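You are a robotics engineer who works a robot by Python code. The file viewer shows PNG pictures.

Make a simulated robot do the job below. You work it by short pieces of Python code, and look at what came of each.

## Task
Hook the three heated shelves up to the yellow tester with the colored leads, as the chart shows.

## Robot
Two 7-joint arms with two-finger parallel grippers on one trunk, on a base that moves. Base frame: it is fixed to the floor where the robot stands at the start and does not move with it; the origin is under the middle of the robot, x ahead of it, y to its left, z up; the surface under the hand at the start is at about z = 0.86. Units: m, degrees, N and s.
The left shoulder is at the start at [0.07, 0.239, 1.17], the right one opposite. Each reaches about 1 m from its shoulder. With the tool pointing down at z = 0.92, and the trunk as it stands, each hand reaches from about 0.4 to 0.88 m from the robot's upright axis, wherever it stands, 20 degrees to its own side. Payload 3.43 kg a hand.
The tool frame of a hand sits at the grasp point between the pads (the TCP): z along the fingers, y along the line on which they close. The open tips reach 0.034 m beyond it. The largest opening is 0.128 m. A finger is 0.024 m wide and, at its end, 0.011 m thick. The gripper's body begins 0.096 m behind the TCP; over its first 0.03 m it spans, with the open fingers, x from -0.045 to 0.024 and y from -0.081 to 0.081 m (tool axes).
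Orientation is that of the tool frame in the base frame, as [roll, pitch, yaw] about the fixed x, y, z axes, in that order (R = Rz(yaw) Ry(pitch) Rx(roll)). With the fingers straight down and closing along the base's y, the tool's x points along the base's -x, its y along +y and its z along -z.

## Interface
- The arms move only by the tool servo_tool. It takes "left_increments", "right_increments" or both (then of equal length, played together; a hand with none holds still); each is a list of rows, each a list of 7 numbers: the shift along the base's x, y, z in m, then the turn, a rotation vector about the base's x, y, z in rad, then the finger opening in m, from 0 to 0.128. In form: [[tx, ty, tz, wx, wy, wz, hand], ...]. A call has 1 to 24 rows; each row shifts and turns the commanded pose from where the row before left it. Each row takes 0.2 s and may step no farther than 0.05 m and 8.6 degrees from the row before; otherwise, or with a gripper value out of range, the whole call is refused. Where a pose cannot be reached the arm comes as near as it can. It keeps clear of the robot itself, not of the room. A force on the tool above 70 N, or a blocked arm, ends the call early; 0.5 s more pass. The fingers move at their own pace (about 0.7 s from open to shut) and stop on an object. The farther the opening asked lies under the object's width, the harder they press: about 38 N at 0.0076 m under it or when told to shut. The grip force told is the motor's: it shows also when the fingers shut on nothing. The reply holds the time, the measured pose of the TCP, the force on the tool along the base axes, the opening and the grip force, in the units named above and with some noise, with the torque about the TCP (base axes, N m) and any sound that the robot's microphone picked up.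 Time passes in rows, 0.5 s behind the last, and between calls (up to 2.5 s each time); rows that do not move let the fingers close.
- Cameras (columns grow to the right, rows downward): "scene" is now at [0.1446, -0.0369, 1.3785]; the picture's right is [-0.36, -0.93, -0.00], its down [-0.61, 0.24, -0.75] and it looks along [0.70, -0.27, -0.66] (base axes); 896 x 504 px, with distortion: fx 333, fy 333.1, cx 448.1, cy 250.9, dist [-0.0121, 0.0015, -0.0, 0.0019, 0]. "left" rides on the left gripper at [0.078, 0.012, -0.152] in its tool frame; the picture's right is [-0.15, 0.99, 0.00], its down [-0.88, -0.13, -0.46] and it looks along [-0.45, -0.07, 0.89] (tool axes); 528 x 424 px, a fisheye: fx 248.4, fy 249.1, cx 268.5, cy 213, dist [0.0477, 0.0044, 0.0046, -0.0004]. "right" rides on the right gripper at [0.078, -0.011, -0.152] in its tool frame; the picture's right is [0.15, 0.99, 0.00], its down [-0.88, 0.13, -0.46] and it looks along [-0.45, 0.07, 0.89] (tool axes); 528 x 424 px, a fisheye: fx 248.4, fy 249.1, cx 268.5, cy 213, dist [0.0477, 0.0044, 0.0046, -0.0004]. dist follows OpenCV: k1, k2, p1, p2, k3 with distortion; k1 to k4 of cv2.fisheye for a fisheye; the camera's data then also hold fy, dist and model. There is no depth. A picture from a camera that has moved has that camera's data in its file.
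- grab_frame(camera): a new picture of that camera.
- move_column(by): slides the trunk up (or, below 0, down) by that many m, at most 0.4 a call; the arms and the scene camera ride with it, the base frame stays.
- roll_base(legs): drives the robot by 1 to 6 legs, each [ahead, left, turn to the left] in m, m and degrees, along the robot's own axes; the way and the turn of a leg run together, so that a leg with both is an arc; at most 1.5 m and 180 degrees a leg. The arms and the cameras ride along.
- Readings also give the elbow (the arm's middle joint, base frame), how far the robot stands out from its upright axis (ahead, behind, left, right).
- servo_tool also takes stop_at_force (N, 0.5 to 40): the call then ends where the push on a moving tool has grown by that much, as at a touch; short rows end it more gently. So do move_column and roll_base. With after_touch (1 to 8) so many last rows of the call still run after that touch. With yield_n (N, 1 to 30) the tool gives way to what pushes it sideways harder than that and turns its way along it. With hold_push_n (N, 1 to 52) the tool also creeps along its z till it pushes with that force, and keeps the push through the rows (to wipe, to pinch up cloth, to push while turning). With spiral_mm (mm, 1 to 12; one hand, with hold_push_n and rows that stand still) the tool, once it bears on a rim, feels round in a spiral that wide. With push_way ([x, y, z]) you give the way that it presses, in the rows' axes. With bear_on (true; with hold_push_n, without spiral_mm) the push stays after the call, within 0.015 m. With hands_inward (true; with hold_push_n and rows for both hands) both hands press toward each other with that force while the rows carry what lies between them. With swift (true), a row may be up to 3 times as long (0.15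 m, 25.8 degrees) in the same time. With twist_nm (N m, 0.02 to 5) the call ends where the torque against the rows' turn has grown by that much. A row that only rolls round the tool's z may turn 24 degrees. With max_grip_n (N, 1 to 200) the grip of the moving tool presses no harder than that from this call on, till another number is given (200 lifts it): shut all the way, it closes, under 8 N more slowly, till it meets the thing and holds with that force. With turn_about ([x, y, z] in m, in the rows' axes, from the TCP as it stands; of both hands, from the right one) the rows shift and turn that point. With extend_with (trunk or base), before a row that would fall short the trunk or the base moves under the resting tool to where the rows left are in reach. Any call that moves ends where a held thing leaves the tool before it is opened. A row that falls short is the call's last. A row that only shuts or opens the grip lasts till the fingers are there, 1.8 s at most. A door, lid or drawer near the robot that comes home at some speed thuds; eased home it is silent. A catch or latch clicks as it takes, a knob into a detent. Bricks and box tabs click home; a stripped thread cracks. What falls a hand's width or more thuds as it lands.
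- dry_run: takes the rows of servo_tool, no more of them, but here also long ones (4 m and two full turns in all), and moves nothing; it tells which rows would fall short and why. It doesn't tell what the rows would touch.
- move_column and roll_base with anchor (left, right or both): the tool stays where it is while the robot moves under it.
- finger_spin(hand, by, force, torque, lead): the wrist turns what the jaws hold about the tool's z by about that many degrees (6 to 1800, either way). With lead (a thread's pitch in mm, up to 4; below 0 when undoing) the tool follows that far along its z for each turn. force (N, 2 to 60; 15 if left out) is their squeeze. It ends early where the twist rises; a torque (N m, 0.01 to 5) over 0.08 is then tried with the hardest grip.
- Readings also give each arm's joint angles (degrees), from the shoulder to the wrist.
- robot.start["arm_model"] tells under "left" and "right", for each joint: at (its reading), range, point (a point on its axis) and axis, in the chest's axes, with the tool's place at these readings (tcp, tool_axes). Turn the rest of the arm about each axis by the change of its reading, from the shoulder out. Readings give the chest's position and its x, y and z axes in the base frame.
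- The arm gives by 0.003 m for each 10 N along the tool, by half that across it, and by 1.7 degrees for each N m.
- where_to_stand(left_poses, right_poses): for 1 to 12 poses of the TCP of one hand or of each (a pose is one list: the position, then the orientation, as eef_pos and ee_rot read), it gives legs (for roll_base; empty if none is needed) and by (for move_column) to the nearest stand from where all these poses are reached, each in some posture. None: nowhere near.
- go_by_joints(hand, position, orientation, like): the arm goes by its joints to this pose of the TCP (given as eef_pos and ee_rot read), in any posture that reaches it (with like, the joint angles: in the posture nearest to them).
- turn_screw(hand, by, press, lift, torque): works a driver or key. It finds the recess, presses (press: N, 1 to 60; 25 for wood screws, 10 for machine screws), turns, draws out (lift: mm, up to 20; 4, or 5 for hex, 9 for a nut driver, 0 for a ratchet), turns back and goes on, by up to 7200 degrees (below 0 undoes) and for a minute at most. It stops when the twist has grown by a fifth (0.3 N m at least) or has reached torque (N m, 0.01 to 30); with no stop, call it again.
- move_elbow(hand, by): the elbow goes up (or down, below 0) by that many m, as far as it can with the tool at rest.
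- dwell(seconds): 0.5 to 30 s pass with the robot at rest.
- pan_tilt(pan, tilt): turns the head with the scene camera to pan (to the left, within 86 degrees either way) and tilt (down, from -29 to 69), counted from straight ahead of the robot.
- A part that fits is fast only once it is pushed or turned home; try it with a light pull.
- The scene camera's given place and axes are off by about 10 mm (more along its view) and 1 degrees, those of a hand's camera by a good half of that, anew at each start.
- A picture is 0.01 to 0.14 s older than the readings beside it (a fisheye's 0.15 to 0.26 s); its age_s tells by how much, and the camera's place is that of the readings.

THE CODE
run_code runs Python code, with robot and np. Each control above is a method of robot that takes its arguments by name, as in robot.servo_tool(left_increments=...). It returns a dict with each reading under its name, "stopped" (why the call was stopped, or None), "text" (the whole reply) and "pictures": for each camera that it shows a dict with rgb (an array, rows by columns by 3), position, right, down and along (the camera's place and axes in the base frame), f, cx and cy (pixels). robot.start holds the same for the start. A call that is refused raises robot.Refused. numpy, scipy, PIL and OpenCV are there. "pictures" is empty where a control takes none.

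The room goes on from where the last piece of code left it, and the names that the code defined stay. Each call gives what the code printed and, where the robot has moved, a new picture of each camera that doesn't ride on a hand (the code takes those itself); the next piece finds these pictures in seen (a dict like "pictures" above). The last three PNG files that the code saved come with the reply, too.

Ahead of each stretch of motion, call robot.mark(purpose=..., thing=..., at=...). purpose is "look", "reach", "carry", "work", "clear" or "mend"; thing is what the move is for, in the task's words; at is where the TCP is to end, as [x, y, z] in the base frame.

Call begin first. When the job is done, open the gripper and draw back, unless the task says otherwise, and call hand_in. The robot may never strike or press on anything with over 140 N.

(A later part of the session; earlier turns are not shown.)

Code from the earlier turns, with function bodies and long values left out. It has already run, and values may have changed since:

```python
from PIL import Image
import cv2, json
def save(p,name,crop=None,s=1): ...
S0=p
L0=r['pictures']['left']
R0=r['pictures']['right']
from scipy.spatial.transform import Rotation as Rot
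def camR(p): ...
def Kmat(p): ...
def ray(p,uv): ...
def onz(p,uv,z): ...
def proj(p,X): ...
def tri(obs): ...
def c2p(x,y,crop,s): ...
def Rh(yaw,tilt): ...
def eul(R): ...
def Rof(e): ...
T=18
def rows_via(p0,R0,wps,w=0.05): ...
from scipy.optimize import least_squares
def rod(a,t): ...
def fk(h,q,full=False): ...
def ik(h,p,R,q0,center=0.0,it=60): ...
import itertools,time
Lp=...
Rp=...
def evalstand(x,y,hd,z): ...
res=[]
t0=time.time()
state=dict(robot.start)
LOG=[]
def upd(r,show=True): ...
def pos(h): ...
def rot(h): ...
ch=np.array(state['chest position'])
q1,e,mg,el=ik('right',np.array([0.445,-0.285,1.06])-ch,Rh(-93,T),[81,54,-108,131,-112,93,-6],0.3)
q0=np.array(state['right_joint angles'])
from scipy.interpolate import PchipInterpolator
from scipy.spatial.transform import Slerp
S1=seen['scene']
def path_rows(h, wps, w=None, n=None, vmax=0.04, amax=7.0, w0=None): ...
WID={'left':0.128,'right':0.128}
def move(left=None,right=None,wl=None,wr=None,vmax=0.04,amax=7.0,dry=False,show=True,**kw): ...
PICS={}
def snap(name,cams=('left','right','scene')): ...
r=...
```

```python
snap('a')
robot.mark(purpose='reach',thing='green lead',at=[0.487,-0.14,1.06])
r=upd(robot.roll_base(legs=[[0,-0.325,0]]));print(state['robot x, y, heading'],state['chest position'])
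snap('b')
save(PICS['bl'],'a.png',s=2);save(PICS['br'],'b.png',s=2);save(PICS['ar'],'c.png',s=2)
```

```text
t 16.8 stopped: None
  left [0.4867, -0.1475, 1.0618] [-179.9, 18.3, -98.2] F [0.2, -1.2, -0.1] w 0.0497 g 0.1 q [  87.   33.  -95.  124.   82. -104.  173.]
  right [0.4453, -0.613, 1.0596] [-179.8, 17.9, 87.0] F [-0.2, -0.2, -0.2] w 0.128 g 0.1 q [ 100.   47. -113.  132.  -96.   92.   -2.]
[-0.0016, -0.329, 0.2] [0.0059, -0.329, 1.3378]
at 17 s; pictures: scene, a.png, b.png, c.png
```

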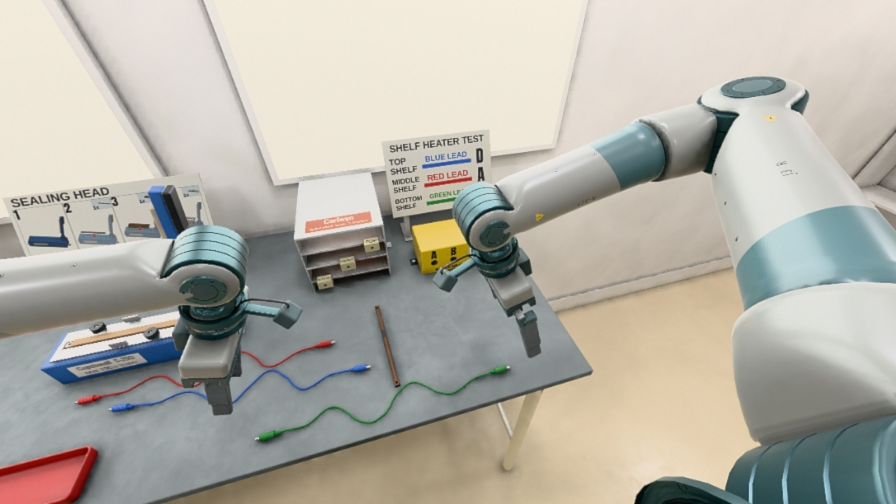

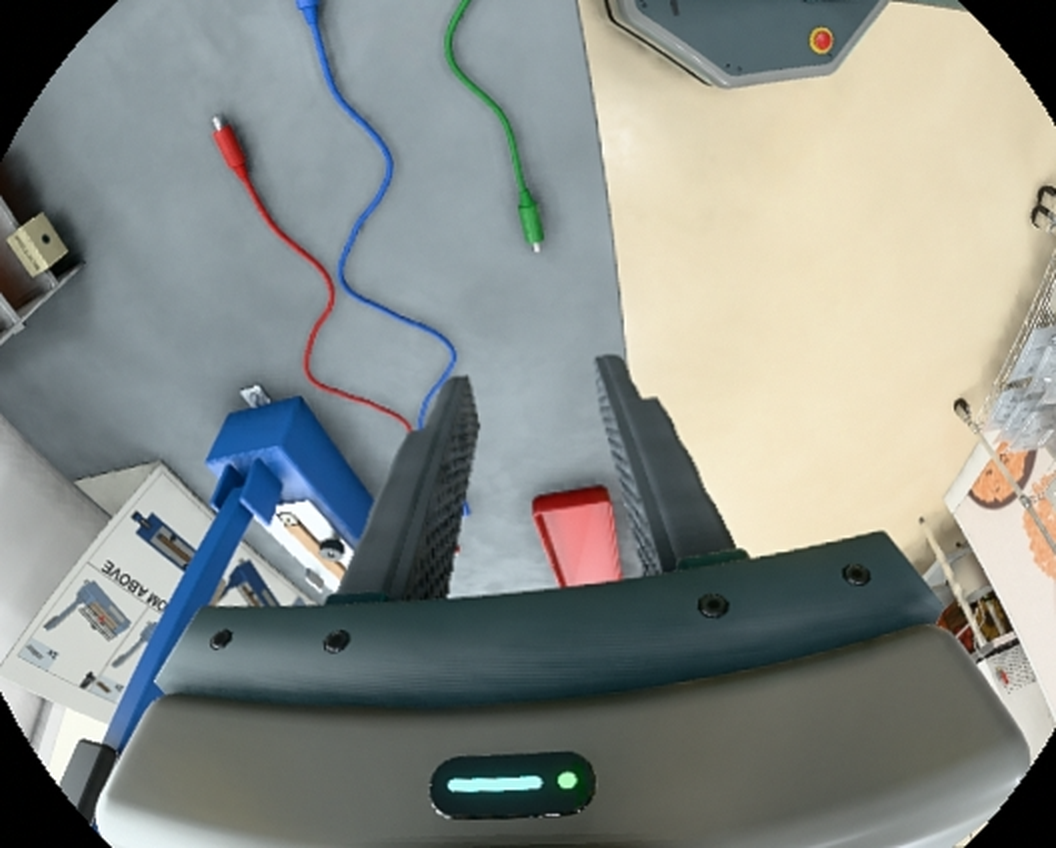

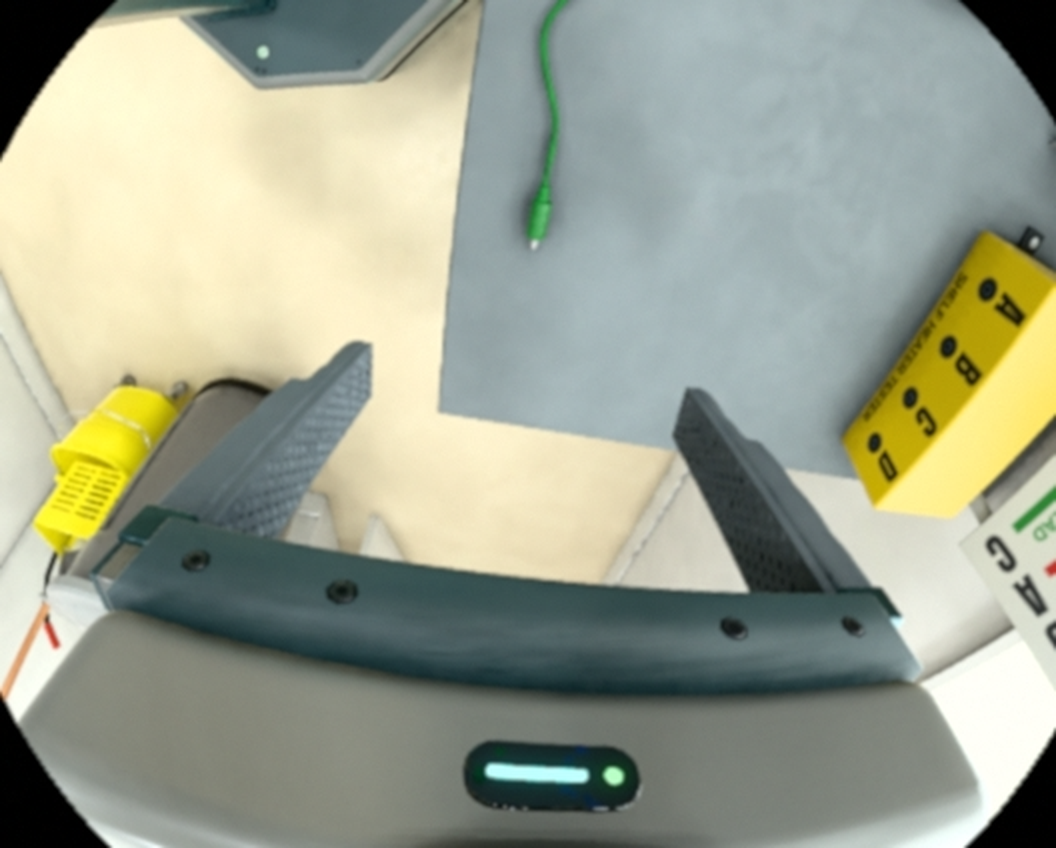

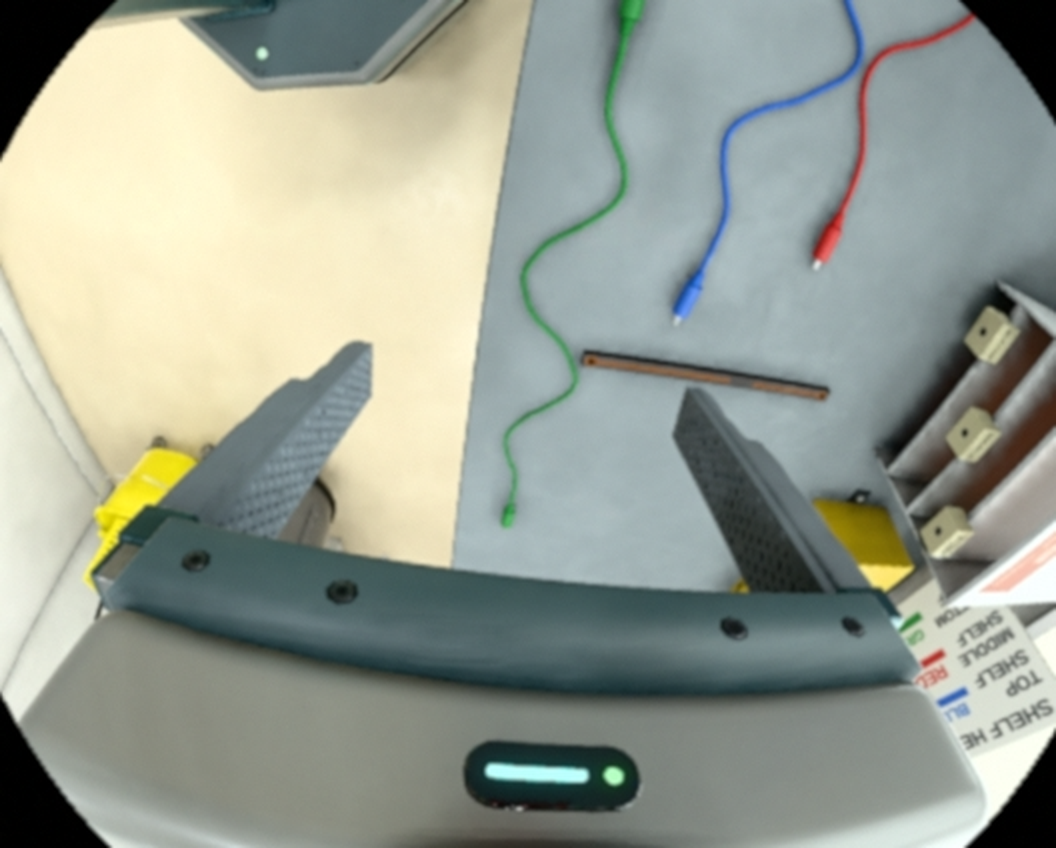

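```python
from PIL import ImageDraw
for k,p,c in(('0s',S0,'scene'),('1s',S1,'scene'),('0l',L0,'left'),('0r',R0,'right')):
    p['cam']=c;PICS[k]=p
for k in('0l','0r'): PICS[k]['tcp']={h:(np.array(robot.start[h+'_eef_pos']),Rof(robot.start[h+'_ee_rot']),0.128) for h in('left','right')}
def patch(p,uv,rad,s):
    M=np.array([[1/s,0,uv[0]-rad+0.5/s],[0,1/s,uv[1]-rad+0.5/s]])
    return cv2.warpAffine(p['rgb'],M,(int(2*rad*s),int(2*rad*s)),flags=cv2.INTER_CUBIC|cv2.WARP_INVERSE_MAP)
def montage(items,name,rad=10,s=8,cols=8):
    W=int(2*rad*s);n=len(items);im=Image.new('RGB',(W*min(cols,n),W*((n+cols-1)//cols)))
    for i,it in enumerate(items):
        k,uv,lab=it[:3]
        t=Image.fromarray(patch(PICS[k],uv,rad,s));d=ImageDraw.Draw(t);d.text((2,2),f'{k} {lab}',fill=(255,0,255))
        for m in (it[3] if len(it)>3 else [uv]):
            x,y=(np.array(m)-uv+rad)*s-0.5; d.ellipse((x-1.5,y-1.5,x+1.5,y+1.5),fill=(255,0,255))
        im.paste(t,((i%cols)*W,(i//cols)*W))
    im.save(name)
def blob(k,uv,rad=3,dark=True,it=4,search=2):
    g=PICS[k]['rgb'].astype(float).mean(2)
    if not dark:g=255-g
    uv=np.array(uv,float)
    if search:
        gs=cv2.GaussianBlur(g,(0,0),max(0.6,rad/3));x,y=np.round(uv).astype(int)
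        w=gs[y-search:y+search+1,x-search:x+search+1];j=np.unravel_index(w.argmin(),w.shape);uv=np.array([x-search+j[1],y-search+j[0]],float)
    for _ in range(it):
        s=6;M=np.array([[1/s,0,uv[0]-rad],[0,1/s,uv[1]-rad]]);n=int(2*rad*s)+1
        w=cv2.warpAffine(g,M,(n,n),flags=cv2.INTER_LINEAR|cv2.WARP_INVERSE_MAP)
        yy,xx=(np.mgrid[:n,:n]/s-rad);m=np.hypot(xx,yy)<=rad
        hi=np.percentile(w[m],80);lo=w[m].min();wt=np.clip(lo+0.6*(hi-lo)-w,0,None)*m
        uv=uv+np.array([(wt*xx).sum(),(wt*yy).sum()])/wt.sum()
    return uv
OBS={}
guess={'bot':{'0s':(441.8,204.5),'1s':(443,253),'bs':(325,284),'0l':(102,202),'bl':(23,119.5),'ar':(491,165.5)},
'mid':{'0s':(467.7,183.7),'1s':(466,236.5),'bs':(348,265.5),'0l':(67.4,214),'ar':(482,217)},
'top':{'0s':(494.7,162.5),'1s':(490,218.5),'bs':(372,246),'0l':(33,226.6),'ar':(468.5,265)},
'A':{'0s':(545.7,187),'1s':(535.5,235.5),'bs':(434.5,262.5),'br':(493.5,144.5)},
'B':{'0s':(564,184),'1s':(552,233),'bs':(453.5,260),'br':(473.5,173)},
'C':{'0s':(581.5,181.2),'1s':(568,230),'br':(454.5,198.5)},
'D':{'0s':(599,178.5),'br':(437,220.5)}}
items=[]
for n,g in guess.items():
    for k,uv in g.items():
        rad=2.5 if n in('bot','mid','top') else (4 if k[1]=='s' else 6.5)
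        if k in('bl','ar'):rad=3.5
        u=blob(k,uv,rad);OBS[(n,k)]=u;items.append((k,u,n))
montage(items,'a.png')
items=[]
for n,X in dict(gL=(0.487,-0.14,0.875),gR=(0.448,-0.61,0.875)).items():
    for k in(['bl','bs','0l','0r'] if n=='gL' else ['br','bs','ar','0r']):
        items.append((k,np.round(proj(PICS[k],X)[0]),n+str(np.round(proj(PICS[k],X)[0]))))
montage(items,'b.png',rad=24,s=7,cols=4)
```

```text
at 17 s; pictures: a.png, b.png
```

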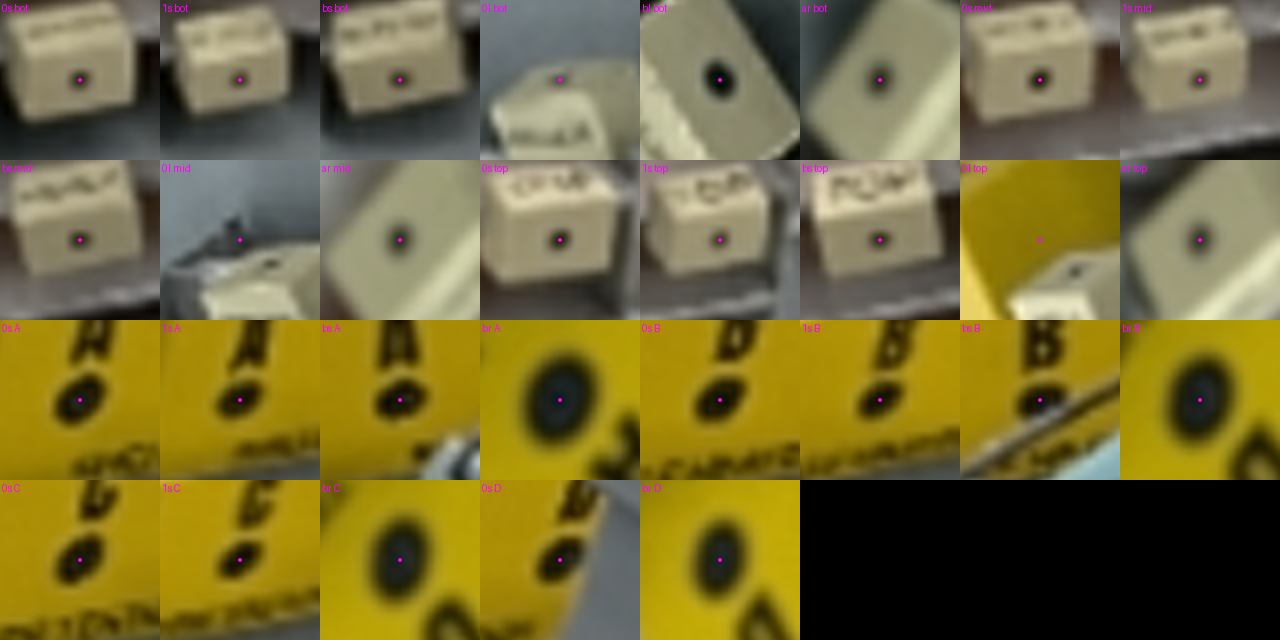

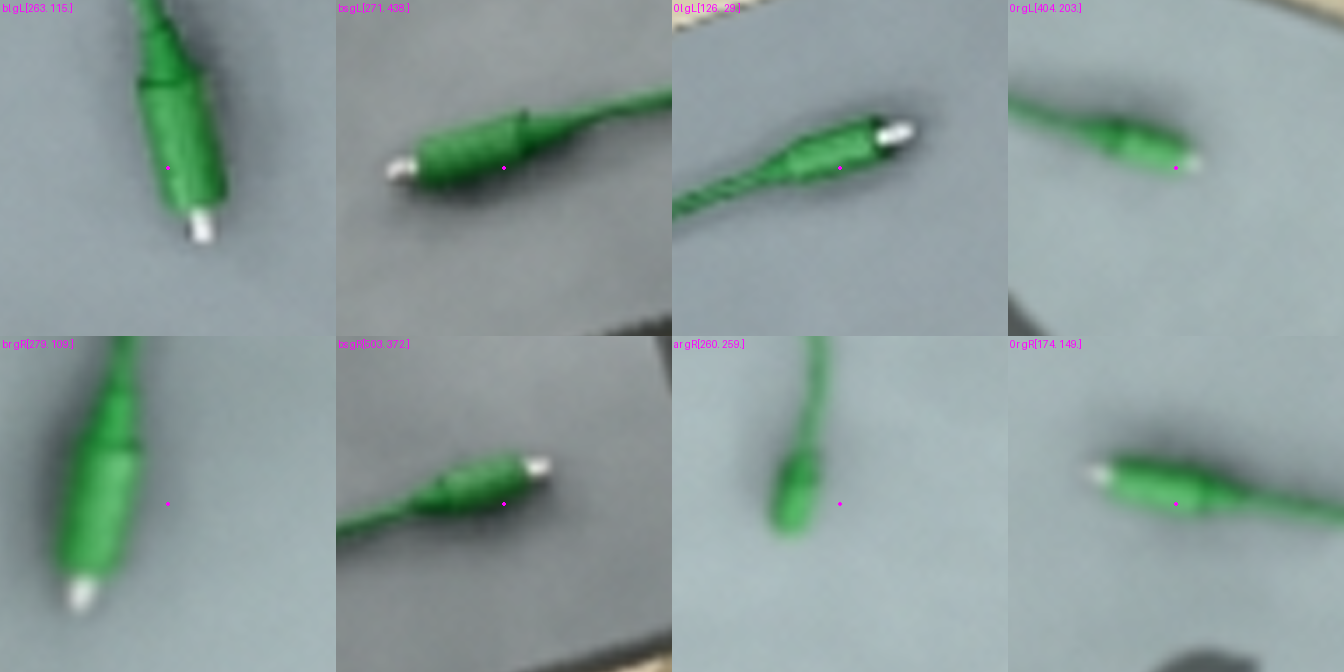

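```python
OBS[('bot','0l')]=np.array((102,202.0));OBS[('mid','0l')]=np.array((67.4,214.));OBS[('top','0l')]=np.array((33,226.6));del OBS[('B','bs')]
CAL={c:np.zeros(6) for c in('left','right','scene')}
def cal(k,C=None):
    p=PICS[k] if isinstance(k,str) else k;x=(C or CAL)[p['cam']];R=camR(p);q=dict(p)
    q['position']=np.array(p['position'])+R@x[:3];R2=R@Rot.from_rotvec(x[3:]).as_matrix()
    q['right'],q['down'],q['along']=R2.T;return q
def colorness(rgb,col):
    f=rgb.astype(float);i='rgb'.index(col);o=[j for j in range(3) if j!=i]
    if col=='b': return (f[...,2]-f[...,0])/(f.sum(2)/3+40)
    return (f[...,i]-f[...,o].mean(-1))/(f.sum(2)/3+40)
def sdpoly(poly,pts):
    a=poly;b=np.roll(poly,-1,0);e=b-a;L=np.linalg.norm(e,axis=1);ok=L>1e-6;a,e,L=a[ok],e[ok],L[ok]
    n=np.stack([e[:,1],-e[:,0]],1)/L[:,None]
    if ((poly.mean(0)-a)*n).sum(1).mean()>0:n=-n
    return (pts@n.T-(a*n).sum(1)).max(1)
from scipy.spatial import ConvexHull
ang=np.linspace(0,2*np.pi,20,endpoint=False)
def ring(c,d,r):
    u=np.cross(d,[0.01,0.02,1.]);u/=np.linalg.norm(u);v=np.cross(d,u);return c+r*(np.outer(np.cos(ang),u)+np.outer(np.sin(ang),v))
def hull(p,X):
    uv=proj(p,X);return uv[ConvexHull(uv).vertices]
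def dvec(yaw,pit=0): return np.array([np.cos(np.radians(yaw))*np.cos(np.radians(pit)),np.sin(np.radians(yaw))*np.cos(np.radians(pit)),np.sin(np.radians(pit))])
def plugsd(p,c,d,r,L,pts,Lb=0.014):
    s1=sdpoly(hull(p,np.vstack([ring(c+d*L/2,d,r),ring(c-d*L/2,d,r)])),pts)
    s2=sdpoly(hull(p,np.vstack([ring(c-d*L/2,d,r*0.7),ring(c-d*(L/2+Lb),d,r*0.36)])),pts)
    return np.minimum(s1,s2)
def fitplug(k,col,c0,yaw0,z=0.875,r0=0.007,L0=0.029,free=True):
    p=cal(k);cm=colorness(p['rgb'],col);c0=np.array([c0[0],c0[1],z]);H,W=cm.shape
    u=proj(p,c0)[0];sc=np.linalg.norm(proj(p,c0+np.cross(dvec(yaw0),ray(p,u))/np.linalg.norm(np.cross(dvec(yaw0),ray(p,u)))*0.001)[0]-u)
    # coarse centre: peak of smoothed colourness
    R=int(22*sc)+4;x,y=np.round(u).astype(int);x0,y0=max(0,x-R),max(0,y-R)
    g=cv2.GaussianBlur(cm,(0,0),6*sc)[y0:y+R,x0:x+R];j=np.unravel_index(g.argmax(),g.shape);u=np.array([x0+j[1],y0+j[0]],float)
    c=onz(p,u,z);x,y=u.astype(int);R=int(30*sc)+4
    yy,xx=np.mgrid[max(0,y-R):min(H,y+R),max(0,x-R):min(W,x+R)];pts=np.stack([xx.ravel(),yy.ravel()],1).astype(float);v=cm[yy,xx].ravel()
    bg=np.median(v);fg=np.percentile(v[np.hypot(*(pts-u).T)<5*sc+1],50);a=np.clip(((v-bg)/(fg-bg)-0.1)/0.8,0,1)
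    x=np.array([c[0],c[1],yaw0,r0,L0])
    for it in range(2):
        m=plugsd(p,np.array([x[0],x[1],z]),dvec(x[2]),x[3],x[4],pts,Lb=0.010)<(4*sc+1 if it==0 else 2*sc+1)
        def f(x):
            sd=plugsd(p,np.array([x[0],x[1],z]),dvec(x[2]),x[3],x[4],pts[m])
            return np.r_[1/(1+np.exp(np.clip(sd/0.45,-30,30)))-a[m],(x[3]-r0)*(100 if free else 3000),(x[4]-L0)*(100 if free else 3000)]
        x=least_squares(f,x,x_scale=[.001,.001,2,.001,.001],diff_step=None,loss='soft_l1',f_scale=0.3).x
    c=np.array([x[0],x[1],z]);return proj(p,c)[0],c,x[2],x[3],x[4]
PL={'gL':('g',(0.487,-0.14),82,['bl','bs','0l','0r','0s','1s']),'gR':('g',(0.445,-0.61),-93,['br','bs','ar','0r','0s','1s']),
'bL':('b',(0.655,0.145),85,['0l','0s','1s','bs','0r']),'bR':('b',(0.558,-0.33),-100,['0l','0s','1s','bs','0r','ar']),
'rL':('r',(0.698,0.21),85,['0l','0s','1s','bs','0r']),'rR':('r',(0.652,-0.265),-95,['0l','0s','1s','bs','0r','ar','bl'])}
items=[]
for n,(col,c0,yw,ks) in PL.items():
    for k in ks:
        try:
            u,c,yaw,r,L=fitplug(k,col,c0,yw);OBS[(n,k)]=u;print(n,k,c,round(yaw,1),round(r*1e3,1),round(L*1e3,1))
            items.append((k,u,n,proj(cal(k),[c,c+dvec(yaw)*L/2,c-dvec(yaw)*L/2])))
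        except Exception as e: print(n,k,e)
montage(items,'a.png',rad=16,s=5)
```

```text
gL bl [ 0.4828 -0.1451  0.875 ] 85.4 5.9 25.3
gL bs [ 0.4937 -0.1337  0.875 ] 86.3 6.4 25.9
gL 0l [ 0.4821 -0.1421  0.875 ] 85.7 6.4 25.5
gL 0r [ 0.4818 -0.155   0.875 ] 86.1 5.6 26.3
gL 0s [ 0.4944 -0.1362  0.875 ] 86.9 6.1 25.9
gL 1s [ 0.4949 -0.1364  0.875 ] 86.2 6.0 27.6
gR br [ 0.4358 -0.6104  0.875 ] -94.7 6.2 26.4
gR bs [ 0.4563 -0.6053  0.875 ] -94.6 6.1 28.6
gR ar [ 0.4343 -0.6055  0.875 ] -94.6 5.7 27.6
gR 0r [ 0.4434 -0.6126  0.875 ] -94.0 6.0 26.7
gR 0s [ 0.4573 -0.6096  0.875 ] -94.2 6.1 25.7
gR 1s [ 0.4578 -0.6073  0.875 ] -93.2 6.2 28.1
bL 0l [0.6413 0.1313 0.875 ] 78.7 6.1 29.5
bL 0s [0.6576 0.144  0.875 ] 78.5 6.2 26.7
bL 1s [0.6572 0.1417 0.875 ] 79.2 6.3 30.2
bL bs [0.6559 0.1446 0.875 ] 78.9 5.9 29.3
bL 0r [0.6401 0.1132 0.875 ] 78.9 6.4 26.6
bR 0l [ 0.5567 -0.3233  0.875 ] -99.8 6.3 31.1
bR 0s [ 0.5711 -0.3233  0.875 ] -101.3 6.2 27.8
bR 1s [ 0.5713 -0.323   0.875 ] -100.9 6.4 26.4
bR bs [ 0.5705 -0.3203  0.875 ] -100.3 6.3 27.6
bR 0r [ 0.5558 -0.335   0.875 ] -99.5 6.1 24.2
bR ar [ 0.5474 -0.3259  0.875 ] -100.1 6.0 26.7
rL 0l [0.6843 0.2009 0.875 ] 85.9 6.2 28.5
rL 0s [0.7019 0.2151 0.875 ] 86.4 6.0 27.8
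rL 1s [0.7018 0.2142 0.875 ] 86.5 6.3 27.8
rL bs [0.7004 0.2172 0.875 ] 86.3 6.0 26.1
rL 0r [0.6833 0.1806 0.875 ] 86.0 6.9 28.5
rR 0l [ 0.6453 -0.2595  0.875 ] -94.3 6.1 29.8
rR 0s [ 0.6624 -0.2592  0.875 ] -95.4 6.1 27.3
rR 1s [ 0.6624 -0.2585  0.875 ] -95.0 6.4 26.7
rR bs [ 0.6614 -0.2558  0.875 ] -94.6 6.0 25.7
rR 0r [ 0.645  -0.2719  0.875 ] -93.7 6.0 24.7
rR ar [ 0.6349 -0.2629  0.875 ] -94.5 5.5 27.7
rR bl [ 0.6449 -0.2651  0.875 ] -94.1 6.0 26.6
at 17 s; pictures: a.png
```

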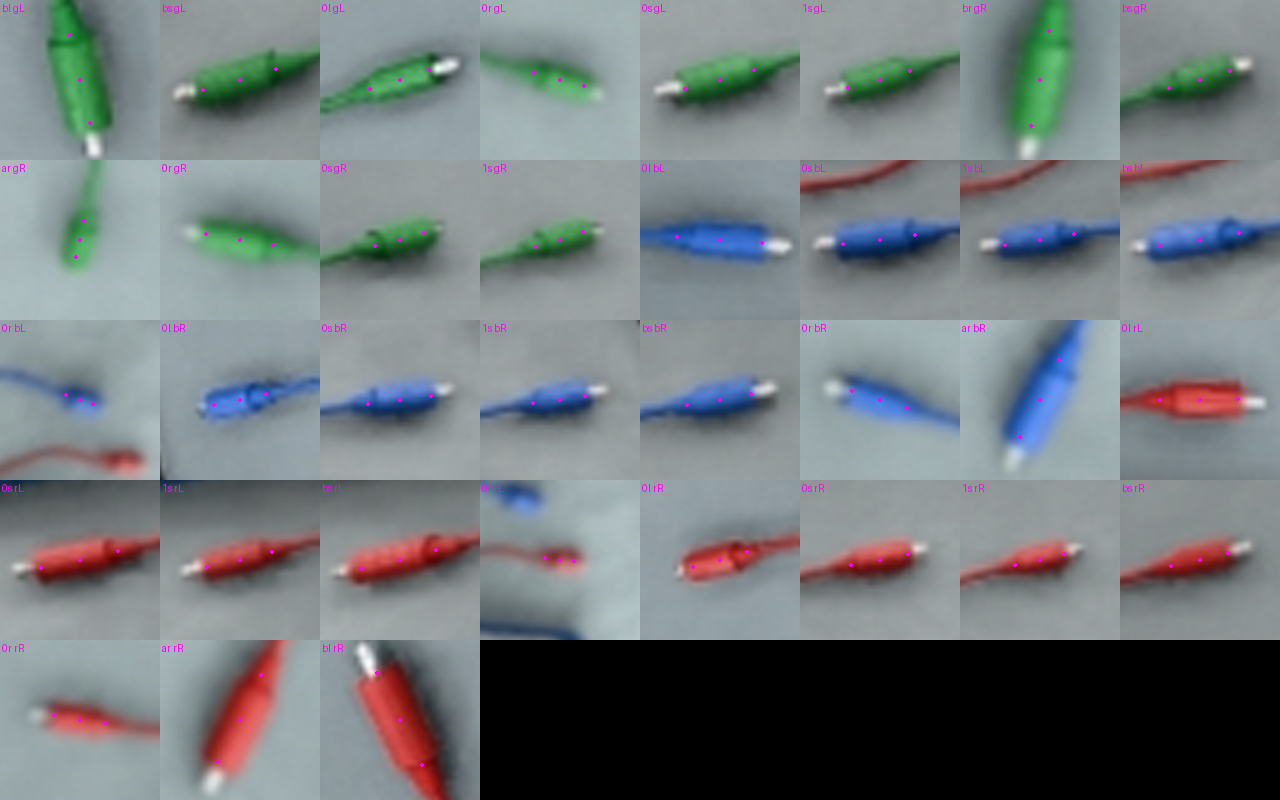

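```python
PTS={};SIG={}
def BA(verbose=True,extra=None):
    names=sorted({n for n,k in OBS});names=[n for n in names if sum(1 for a,b in OBS if a==n)>=2]
    ks=sorted({k for n,k in OBS if n in names});cams=['left','right','scene']
    X0=[PTS[n] if n in PTS else tri([(cal(k),u) for (a,k),u in OBS.items() if a==n])[0] for n in names]
    x0=np.r_[np.concatenate([CAL[c] for c in cams]),np.ravel(X0),np.zeros(6*len(ks))]
    byk={k:[(names.index(n),u,SIG.get((n,k),0.35)) for (n,kk),u in OBS.items() if kk==k and n in names] for k in ks}
    plugs=[i for i,n in enumerate(names) if n in PL]
    def f(x,det=False):
        C={c:x[6*i:6*i+6] for i,c in enumerate(cams)};X=x[18:18+3*len(names)].reshape(-1,3);D=x[18+3*len(names):].reshape(-1,6);r=[];dd={}
        for j,k in enumerate(ks):
            p=cal(k,{PICS[k]['cam']:C[PICS[k]['cam']]+D[j]});idx=[o[0] for o in byk[k]]
            e=proj(p,X[idx])-np.array([o[1] for o in byk[k]]);r.append((e/np.array([o[2] for o in byk[k]])[:,None]).ravel())
            if det:
                for i,ee in zip(idx,e): dd[(names[i],k)]=ee
        if det:return dd,D
        for c in cams: r.append(C[c]/(np.r_[[.008]*3,[.015]*3] if c=='scene' else np.r_[[.004]*3,[.009]*3]))
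        r.append((D/np.r_[[.0005]*3,[.0015]*3]).ravel())
        r.append((X[plugs,2]-X[plugs,2].mean())/0.0005)
        if extra: r.append(extra(C,dict(zip(names,X))))
        return np.concatenate(r)
    s=least_squares(f,x0,x_scale=0.001,loss='soft_l1',f_scale=2);x=s.x
    cov=np.linalg.inv(s.jac.T@s.jac);sd=np.sqrt(np.diag(cov))
    for i,c in enumerate(cams):
        CAL[c]=x[6*i:6*i+6]
        if verbose:print(c,np.round(CAL[c][:3]*1e3,1),np.round(np.degrees(CAL[c][3:]),2),'sd',np.round(sd[6*i:6*i+3]*1e3,1),np.round(np.degrees(sd[6*i+3:6*i+6]),2))
    for i,n in enumerate(names):
        PTS[n]=x[18+3*i:21+3*i]
        if verbose:print(n,PTS[n],np.round(sd[18+3*i:21+3*i]*1e3,1))
    dd,D=f(x,True);print('rms',np.sqrt(np.mean(np.array(list(dd.values()))**2)),'big',{k:np.round(v,1).tolist() for k,v in dd.items() if np.abs(v).max()>0.8})
    return dict(zip(ks,D))
D=BA()
def tool2w(k,h,v): p,R,w=PICS[k]['tcp'][h];return p+np.atleast_2d(v)@R.T
items=[]
for k,h in(('0l','left'),('bl','left'),('br','right')):
    w=PICS[k]['tcp'][h][2]
    for sg in(-1,1):
        uv=proj(cal(k),tool2w(k,h,[[0.012,sg*w/2,0.034],[-0.012,sg*w/2,0.034],[0.012,sg*(w/2+0.011),0.034],[0.012,sg*w/2,0.0]]))
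        items.append((k,np.round(uv[0])+[0,8],str(np.round(uv[0])+[0,8]),uv))
montage(items,'a.png',rad=25,s=8,cols=3)
```

```text
left [ 3.  -1.5  1. ] [-0.28 -0.08  0.18] sd [1.7 2.3 2.1] [0.24 0.22 0.16]
right [ 1.7  0.3 -1. ] [0.43 0.59 0.2 ] sd [1.4 2.  1.9] [0.17 0.15 0.13]
scene [ 5.7 10.   2.8] [-0.42  0.35  0.13] sd [1.8 3.1 1.7] [0.17 0.13 0.11]
A [ 0.779  -0.5806  0.8996] [2.2 1.3 3.3]
B [ 0.774  -0.6366  0.8994] [2.8 2.  3.6]
C [ 0.769  -0.6924  0.8994] [3.4 2.8 4. ]
D [ 0.7648 -0.749   0.8987] [4.6 4.3 4.7]
bL [0.6428 0.1343 0.8676] [1.3 1.3 2.8]
bR [ 0.5551 -0.3266  0.8676] [0.9 0.7 2.8]
bot [ 0.8037 -0.2879  0.8991] [1.2 0.9 2.8]
gL [ 0.4806 -0.141   0.8677] [1.  0.8 2.8]
gR [ 0.4408 -0.6091  0.8677] [0.9 0.9 2.8]
mid [ 0.7985 -0.3557  0.9463] [1.2 1.  2.8]
rL [0.6868 0.205  0.8677] [1.5 1.6 2.8]
rR [ 0.6453 -0.2628  0.8675] [0.9 0.7 2.8]
top [ 0.7922 -0.4233  0.9946] [1.2 1.1 2.7]
rms 0.1323187788034553 big {}
at 17 s; pictures: a.png
```

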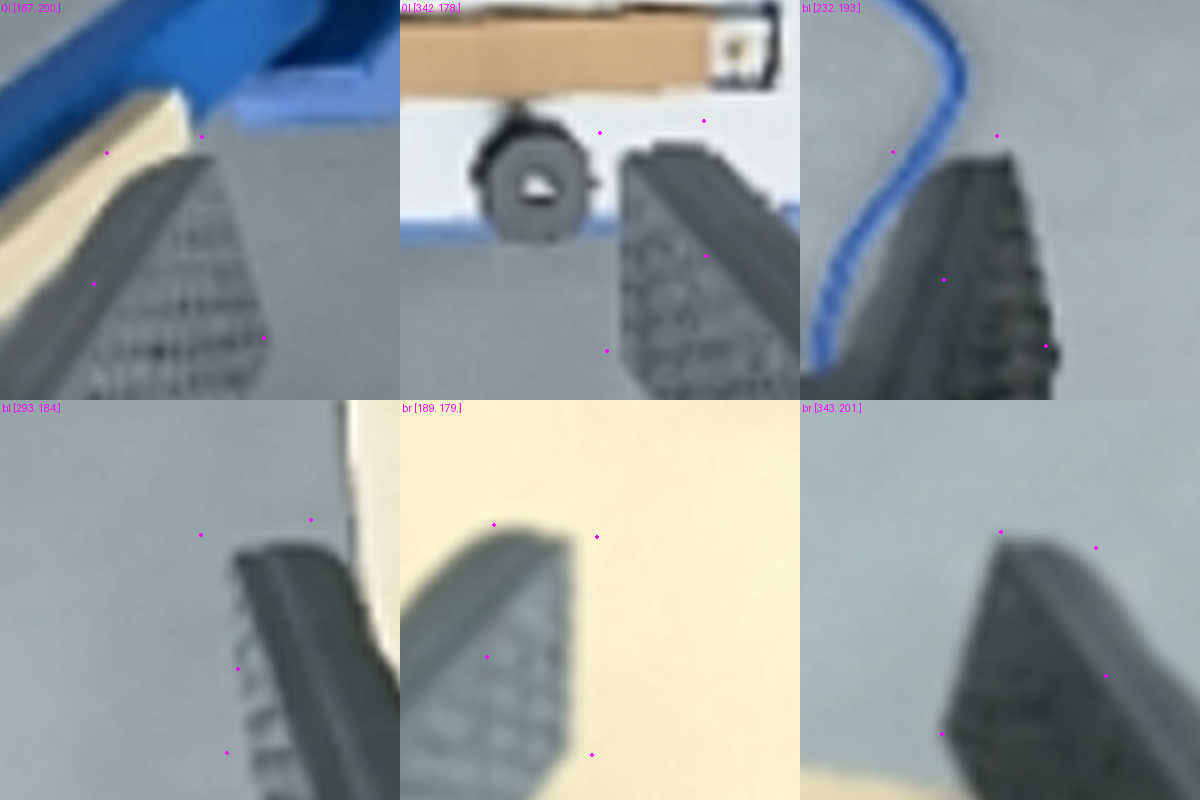

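```python
FING=[('0l','left',1,-1,(188.5,194.6)),('0l','left',-1,-1,(195.5,217.6)),('0l','left',1,1,(344.9,172.2)),('0l','left',-1,1,(344.8,197.4)),
('bl','left',1,-1,(233.3,187.4)),('bl','left',-1,-1,(239.2,212.4)),('bl','left',1,1,(297.4,178.2)),
('br','right',1,-1,(185.7,171.3)),('br','right',-1,-1,(185.3,197.6)),('br','right',1,1,(343.1,193.3)),('br','right',-1,1,(335.8,217.9))]
# nominal cameras in the tool frame
TC={}
for h,k in(('left','0l'),('right','0r')):
    ps=[PICS[kk] for kk in PICS if PICS[kk]['cam']==h]
    q=dict(PICS[k]);q['position']=np.mean([(p['position']-p['tcp'][h][0])@p['tcp'][h][1] for p in ps],0)
    for a in('right','down','along'): q[a]=np.mean([p[a]@p['tcp'][h][1] for p in ps],0)
    TC[h]=q;print(h,q['position'],q['along'],[ (p['position']-p['tcp'][h][0])@p['tcp'][h][1] for p in ps])
def fres(C,g):
    cc={h:cal(TC[h],C) for h in TC}
    return np.concatenate([(proj(cc[h],[sx*g[0],sy*(PICS[k]['tcp'][h][2]/2+g[1]),g[2]])[0]-uv)/0.5 for k,h,sx,sy,uv in FING]+[(g-[0.0115,0,0.0338])/[0.001,0.0007,0.0005]])
def fextra(C,X):
    g0=np.array([0.0115,0,0.0338]);r0=fres(C,g0);J=np.stack([(fres(C,g0+1e-4*e)-r0)/1e-4 for e in np.eye(3)],1)
    dg=-np.linalg.lstsq(J,r0,rcond=None)[0];fextra.g=g0+dg;return r0+J@dg
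D=BA(extra=fextra);print(fextra.g,np.round(fextra(CAL,None),1))
# top view of the table
def topview(k,z,name,x=(0.36,0.9),y=(-0.85,0.3),res=0.001):
    xs=np.arange(x[1],x[0],-res);ys=np.arange(y[1],y[0],-res);XX,YY=np.meshgrid(xs,ys,indexing='ij')
    p=cal(k);P=np.stack([XX.ravel(),YY.ravel(),np.full(XX.size,z)],1);c=(P-p['position'])@camR(p)
    if p['model']=='fisheye':uv=proj(p,P)
    else:
        a,b=c[:,0]/c[:,2],c[:,1]/c[:,2];r2=a*a+b*b;k1,k2,p1,p2,k3=p['dist'];g=1+k1*r2+k2*r2*r2
        uv=np.stack([p['cx']+p['f']*(a*g+2*p1*a*b+p2*(r2+2*a*a)),p['cy']+p['fy']*(b*g+p1*(r2+2*b*b)+2*p2*a*b)],1)
    im=Image.fromarray(cv2.remap(p['rgb'],uv[:,0].reshape(XX.shape).astype('f4'),uv[:,1].reshape(XX.shape).astype('f4'),cv2.INTER_CUBIC));d=ImageDraw.Draw(im)
    for v in np.arange(np.ceil(x[0]*10)/10,x[1],0.1): d.line((0,(x[1]-v)/res,12,(x[1]-v)/res),fill=(255,0,255));d.text((14,(x[1]-v)/res-5),f'{v:.1f}',fill=(255,0,255))
    for v in np.arange(np.ceil(y[0]*10)/10,y[1],0.1): d.line(((y[1]-v)/res,0,(y[1]-v)/res,12),fill=(255,0,255));d.text(((y[1]-v)/res-8,14),f'{v:.1f}',fill=(255,0,255))
    im.save(name);return np.array(im)
tv=topview('0s',0.864,'a.png')
for col in 'grb':
    cm=colorness(tv,col);y0={'g':(-0.17,-0.582),'r':(0.178,-0.236),'b':(0.108,-0.30)}[col]
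    rows={'g':(380,500),'r':(170,300),'b':(200,400)}[col]
    js=np.arange(int((0.3-y0[0])*1000),int((0.3-y0[1])*1000),3);xx=np.array([rows[0]+cv2.GaussianBlur(cm,(0,0),1.5)[rows[0]:rows[1],j].argmax() for j in js])
    print(col,np.hypot(np.diff(xx),3).sum())
print('lever',tri([(cal('0s'),(333,56)),(cal('1s'),(353,154)),(cal('bs'),(156,187))]))
```

```text
left [ 0.0771  0.012  -0.1531] [-0.4514 -0.0672  0.8898] [array([ 0.0765,  0.0119, -0.1521]), array([ 0.0775,  0.0123, -0.1536]), array([ 0.0774,  0.0117, -0.1536])]
right [ 0.0775 -0.0111 -0.1523] [-0.451   0.0669  0.89  ] [array([ 0.0777, -0.0101, -0.153 ]), array([ 0.0765, -0.0132, -0.1521]), array([ 0.0784, -0.01  , -0.1519])]
left [ 0.2 -3.6 -0.4] [-0.55  0.14  0.22] sd [0.7 0.7 1.1] [0.2  0.17 0.1 ]
right [1.3 1.3 0.1] [0.52 0.63 0.17] sd [0.6 0.6 0.9] [0.15 0.12 0.1 ]
scene [ 6.3 10.5  3.8] [-0.39  0.35  0.11] sd [1.6 2.3 1.1] [0.16 0.12 0.09]
A [ 0.7789 -0.581   0.8995] [2.1 1.3 2.1]
B [ 0.7739 -0.6369  0.8994] [2.7 1.9 2.5]
C [ 0.7687 -0.6925  0.8995] [3.3 2.7 3. ]
D [ 0.7642 -0.7486  0.899 ] [4.5 4.2 3.9]
bL [0.6426 0.1332 0.8672] [1.  0.9 1.4]
bR [ 0.5553 -0.3273  0.8671] [0.6 0.6 1.3]
bot [ 0.8035 -0.2885  0.899 ] [1.1 0.8 1.4]
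gL [ 0.4809 -0.1419  0.8672] [0.7 0.6 1.3]
gR [ 0.4412 -0.6097  0.8673] [0.6 0.8 1.4]
mid [ 0.7981 -0.3562  0.9463] [1.1 0.9 1.4]
rL [0.6866 0.2039 0.8673] [1.1 1.1 1.4]
rR [ 0.6455 -0.2636  0.867 ] [0.7 0.6 1.3]
top [ 0.7916 -0.4236  0.9946] [1.1 1.  1.3]
rms 0.1399701225820975 big {}
[0.0114 0.0009 0.0338] [-0.3 -0.3  0.3  1.  -0.3 -0.3  1.   0.5  0.1 -0.3 -0.4 -0.6 -0.9 -0.1  0.2  0.8  0.1  0.  -0.5  0.2  0.1 -0.9 -0.1  1.3 -0.1]
g 475.65488529872056
r 485.8399579396767
b 487.3938011104772
lever (array([ 0.7693, -0.0923,  1.2508]), [array([ 0.5, -0.3]), array([-0.5,  0.1]), array([0.2, 0.1])])
at 17 s; pictures: a.png
```

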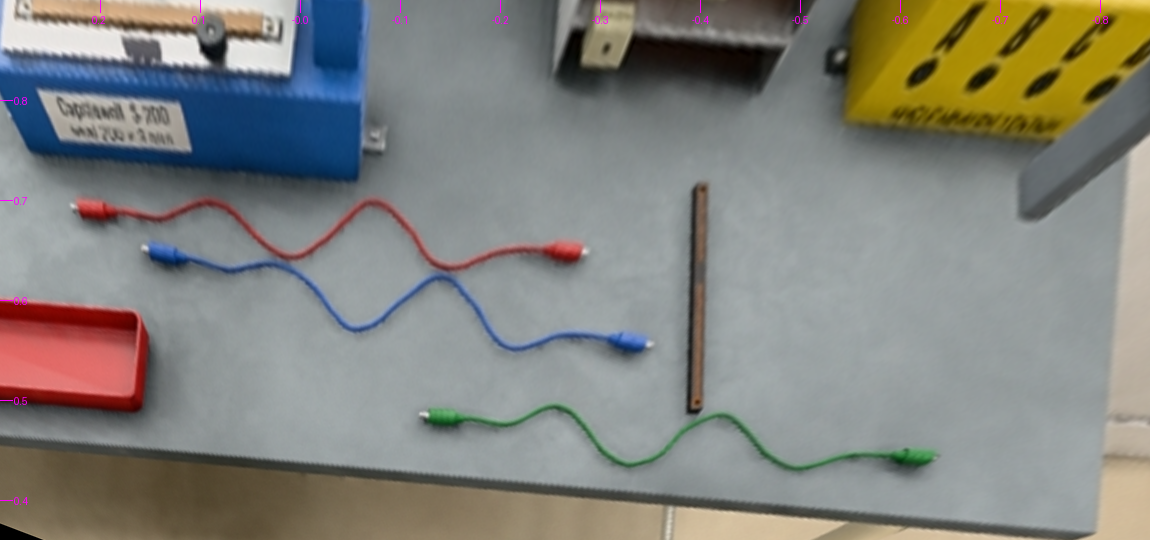

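```python
T=15
YAW={}
for n,(col,c0,yw,ks) in PL.items():
    o=[fitplug(k,col,PTS[n],yw,z=0.8672) for k in ks if not(k=='0r' and n[1]=='L')]
    YAW[n]=np.median([a[2] for a in o]);print(n,np.round([a[2] for a in o],1),np.round([a[3]*1e3 for a in o],1),np.round([a[4]*1e3 for a in o],1))
def grasp_pose(n,dz=0): return (PTS[n]-dvec(YAW[n])*0.011+[0,0,0.0307+dz],Rh(YAW[n],T))
move(left=[grasp_pose('gL',0.04),grasp_pose('gL')],right=[grasp_pose('gR',0.04),grasp_pose('gR')],dry=True)
move(left=[grasp_pose('gL',0.04)],dry=True)
```

```text
gL [85.3 85.9 85.6 86.5 85.8] [6.1 6.3 6.4 6.1 6. ] [25.8 25.7 25.7 25.7 27.3]
gR [-94.5 -94.9 -94.3 -94.  -94.5 -93.5] [6.3 6.  5.8 6.1 6.  6.2] [26.6 28.4 27.6 27.1 25.4 27.8]
bL [78.6 78.3 78.9 78.6] [6.2 6.1 6.2 5.9] [29.9 26.6 29.9 28.9]
bR [ -99.9 -101.6 -101.2 -100.6  -99.7 -100. ] [6.3 6.1 6.3 6.3 6.2 6.1] [31.3 27.3 26.2 27.4 24.7 27.6]
rL [85.8 86.1 86.1 86.1] [6.3 5.9 6.2 5.9] [28.9 27.4 27.5 26.6]
rR [-94.4 -95.7 -95.5 -94.9 -93.8 -94.6 -94.6] [6.2 6.1 6.3 5.9 6.1 5.7 6.1] [29.5 26.5 26.5 25.8 24.8 28.5 26.9]
7 every row is in reach
5 every row is in reach
at 17 s; pictures: scene
```

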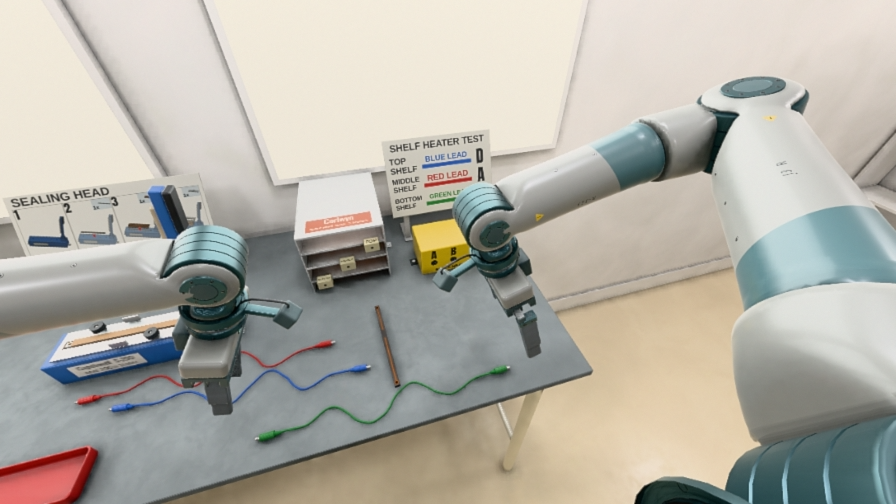

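```python
robot.mark(purpose='reach',thing='green lead',at=grasp_pose('gL')[0].tolist())
move(left=[grasp_pose('gL',0.025)],right=[grasp_pose('gR',0.025)],wl=0.036,wr=0.036)
snap('c')
print(grasp_pose('gL',0.025)[0],eul(grasp_pose('gL')[1]),grasp_pose('gR',0.025)[0],eul(grasp_pose('gR')[1]))
for h in('left','right'):
    p=PICS['c'+h[0]];print((p['position']-pos(h))@rot(h),p['along']@rot(h),p['right']@rot(h))
save(PICS['cl'],'a.png',s=2);save(PICS['cr'],'b.png',s=2)
```

```text
t 18.9 stopped: None
  left [0.4783, -0.1509, 0.9233] [-179.9, 15.1, -94.3] F [-0.2, 0.3, -0.4] w 0.0356 g 0.1 q [ 71.  33. -97. 118.  65. -98. 173.]
  right [0.4419, -0.5987, 0.9248] [179.9, 15.0, 85.7] F [-0.3, 0.8, 0.0] w 0.036 g 0.0 q [  86.   44. -118.  126. -112.   82.    2.]
  > left joints allow a turn about the tool's z of: [350.0, 0.0]
  > right joints allow a turn about the tool's z of: [180.0, -180.0]
[ 0.4801 -0.1528  0.9229] [-180.       15.      -94.1612] [ 0.442  -0.5987  0.923 ] [180.      15.      85.6041]
[ 0.0768  0.0108 -0.1529] [-0.4516 -0.0679  0.8896] [-0.1487  0.9889  0.0001]
[ 0.0771 -0.0114 -0.1519] [-0.4504  0.0673  0.8902] [0.1489 0.9889 0.0005]
at 19 s; pictures: scene, a.png, b.png
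```

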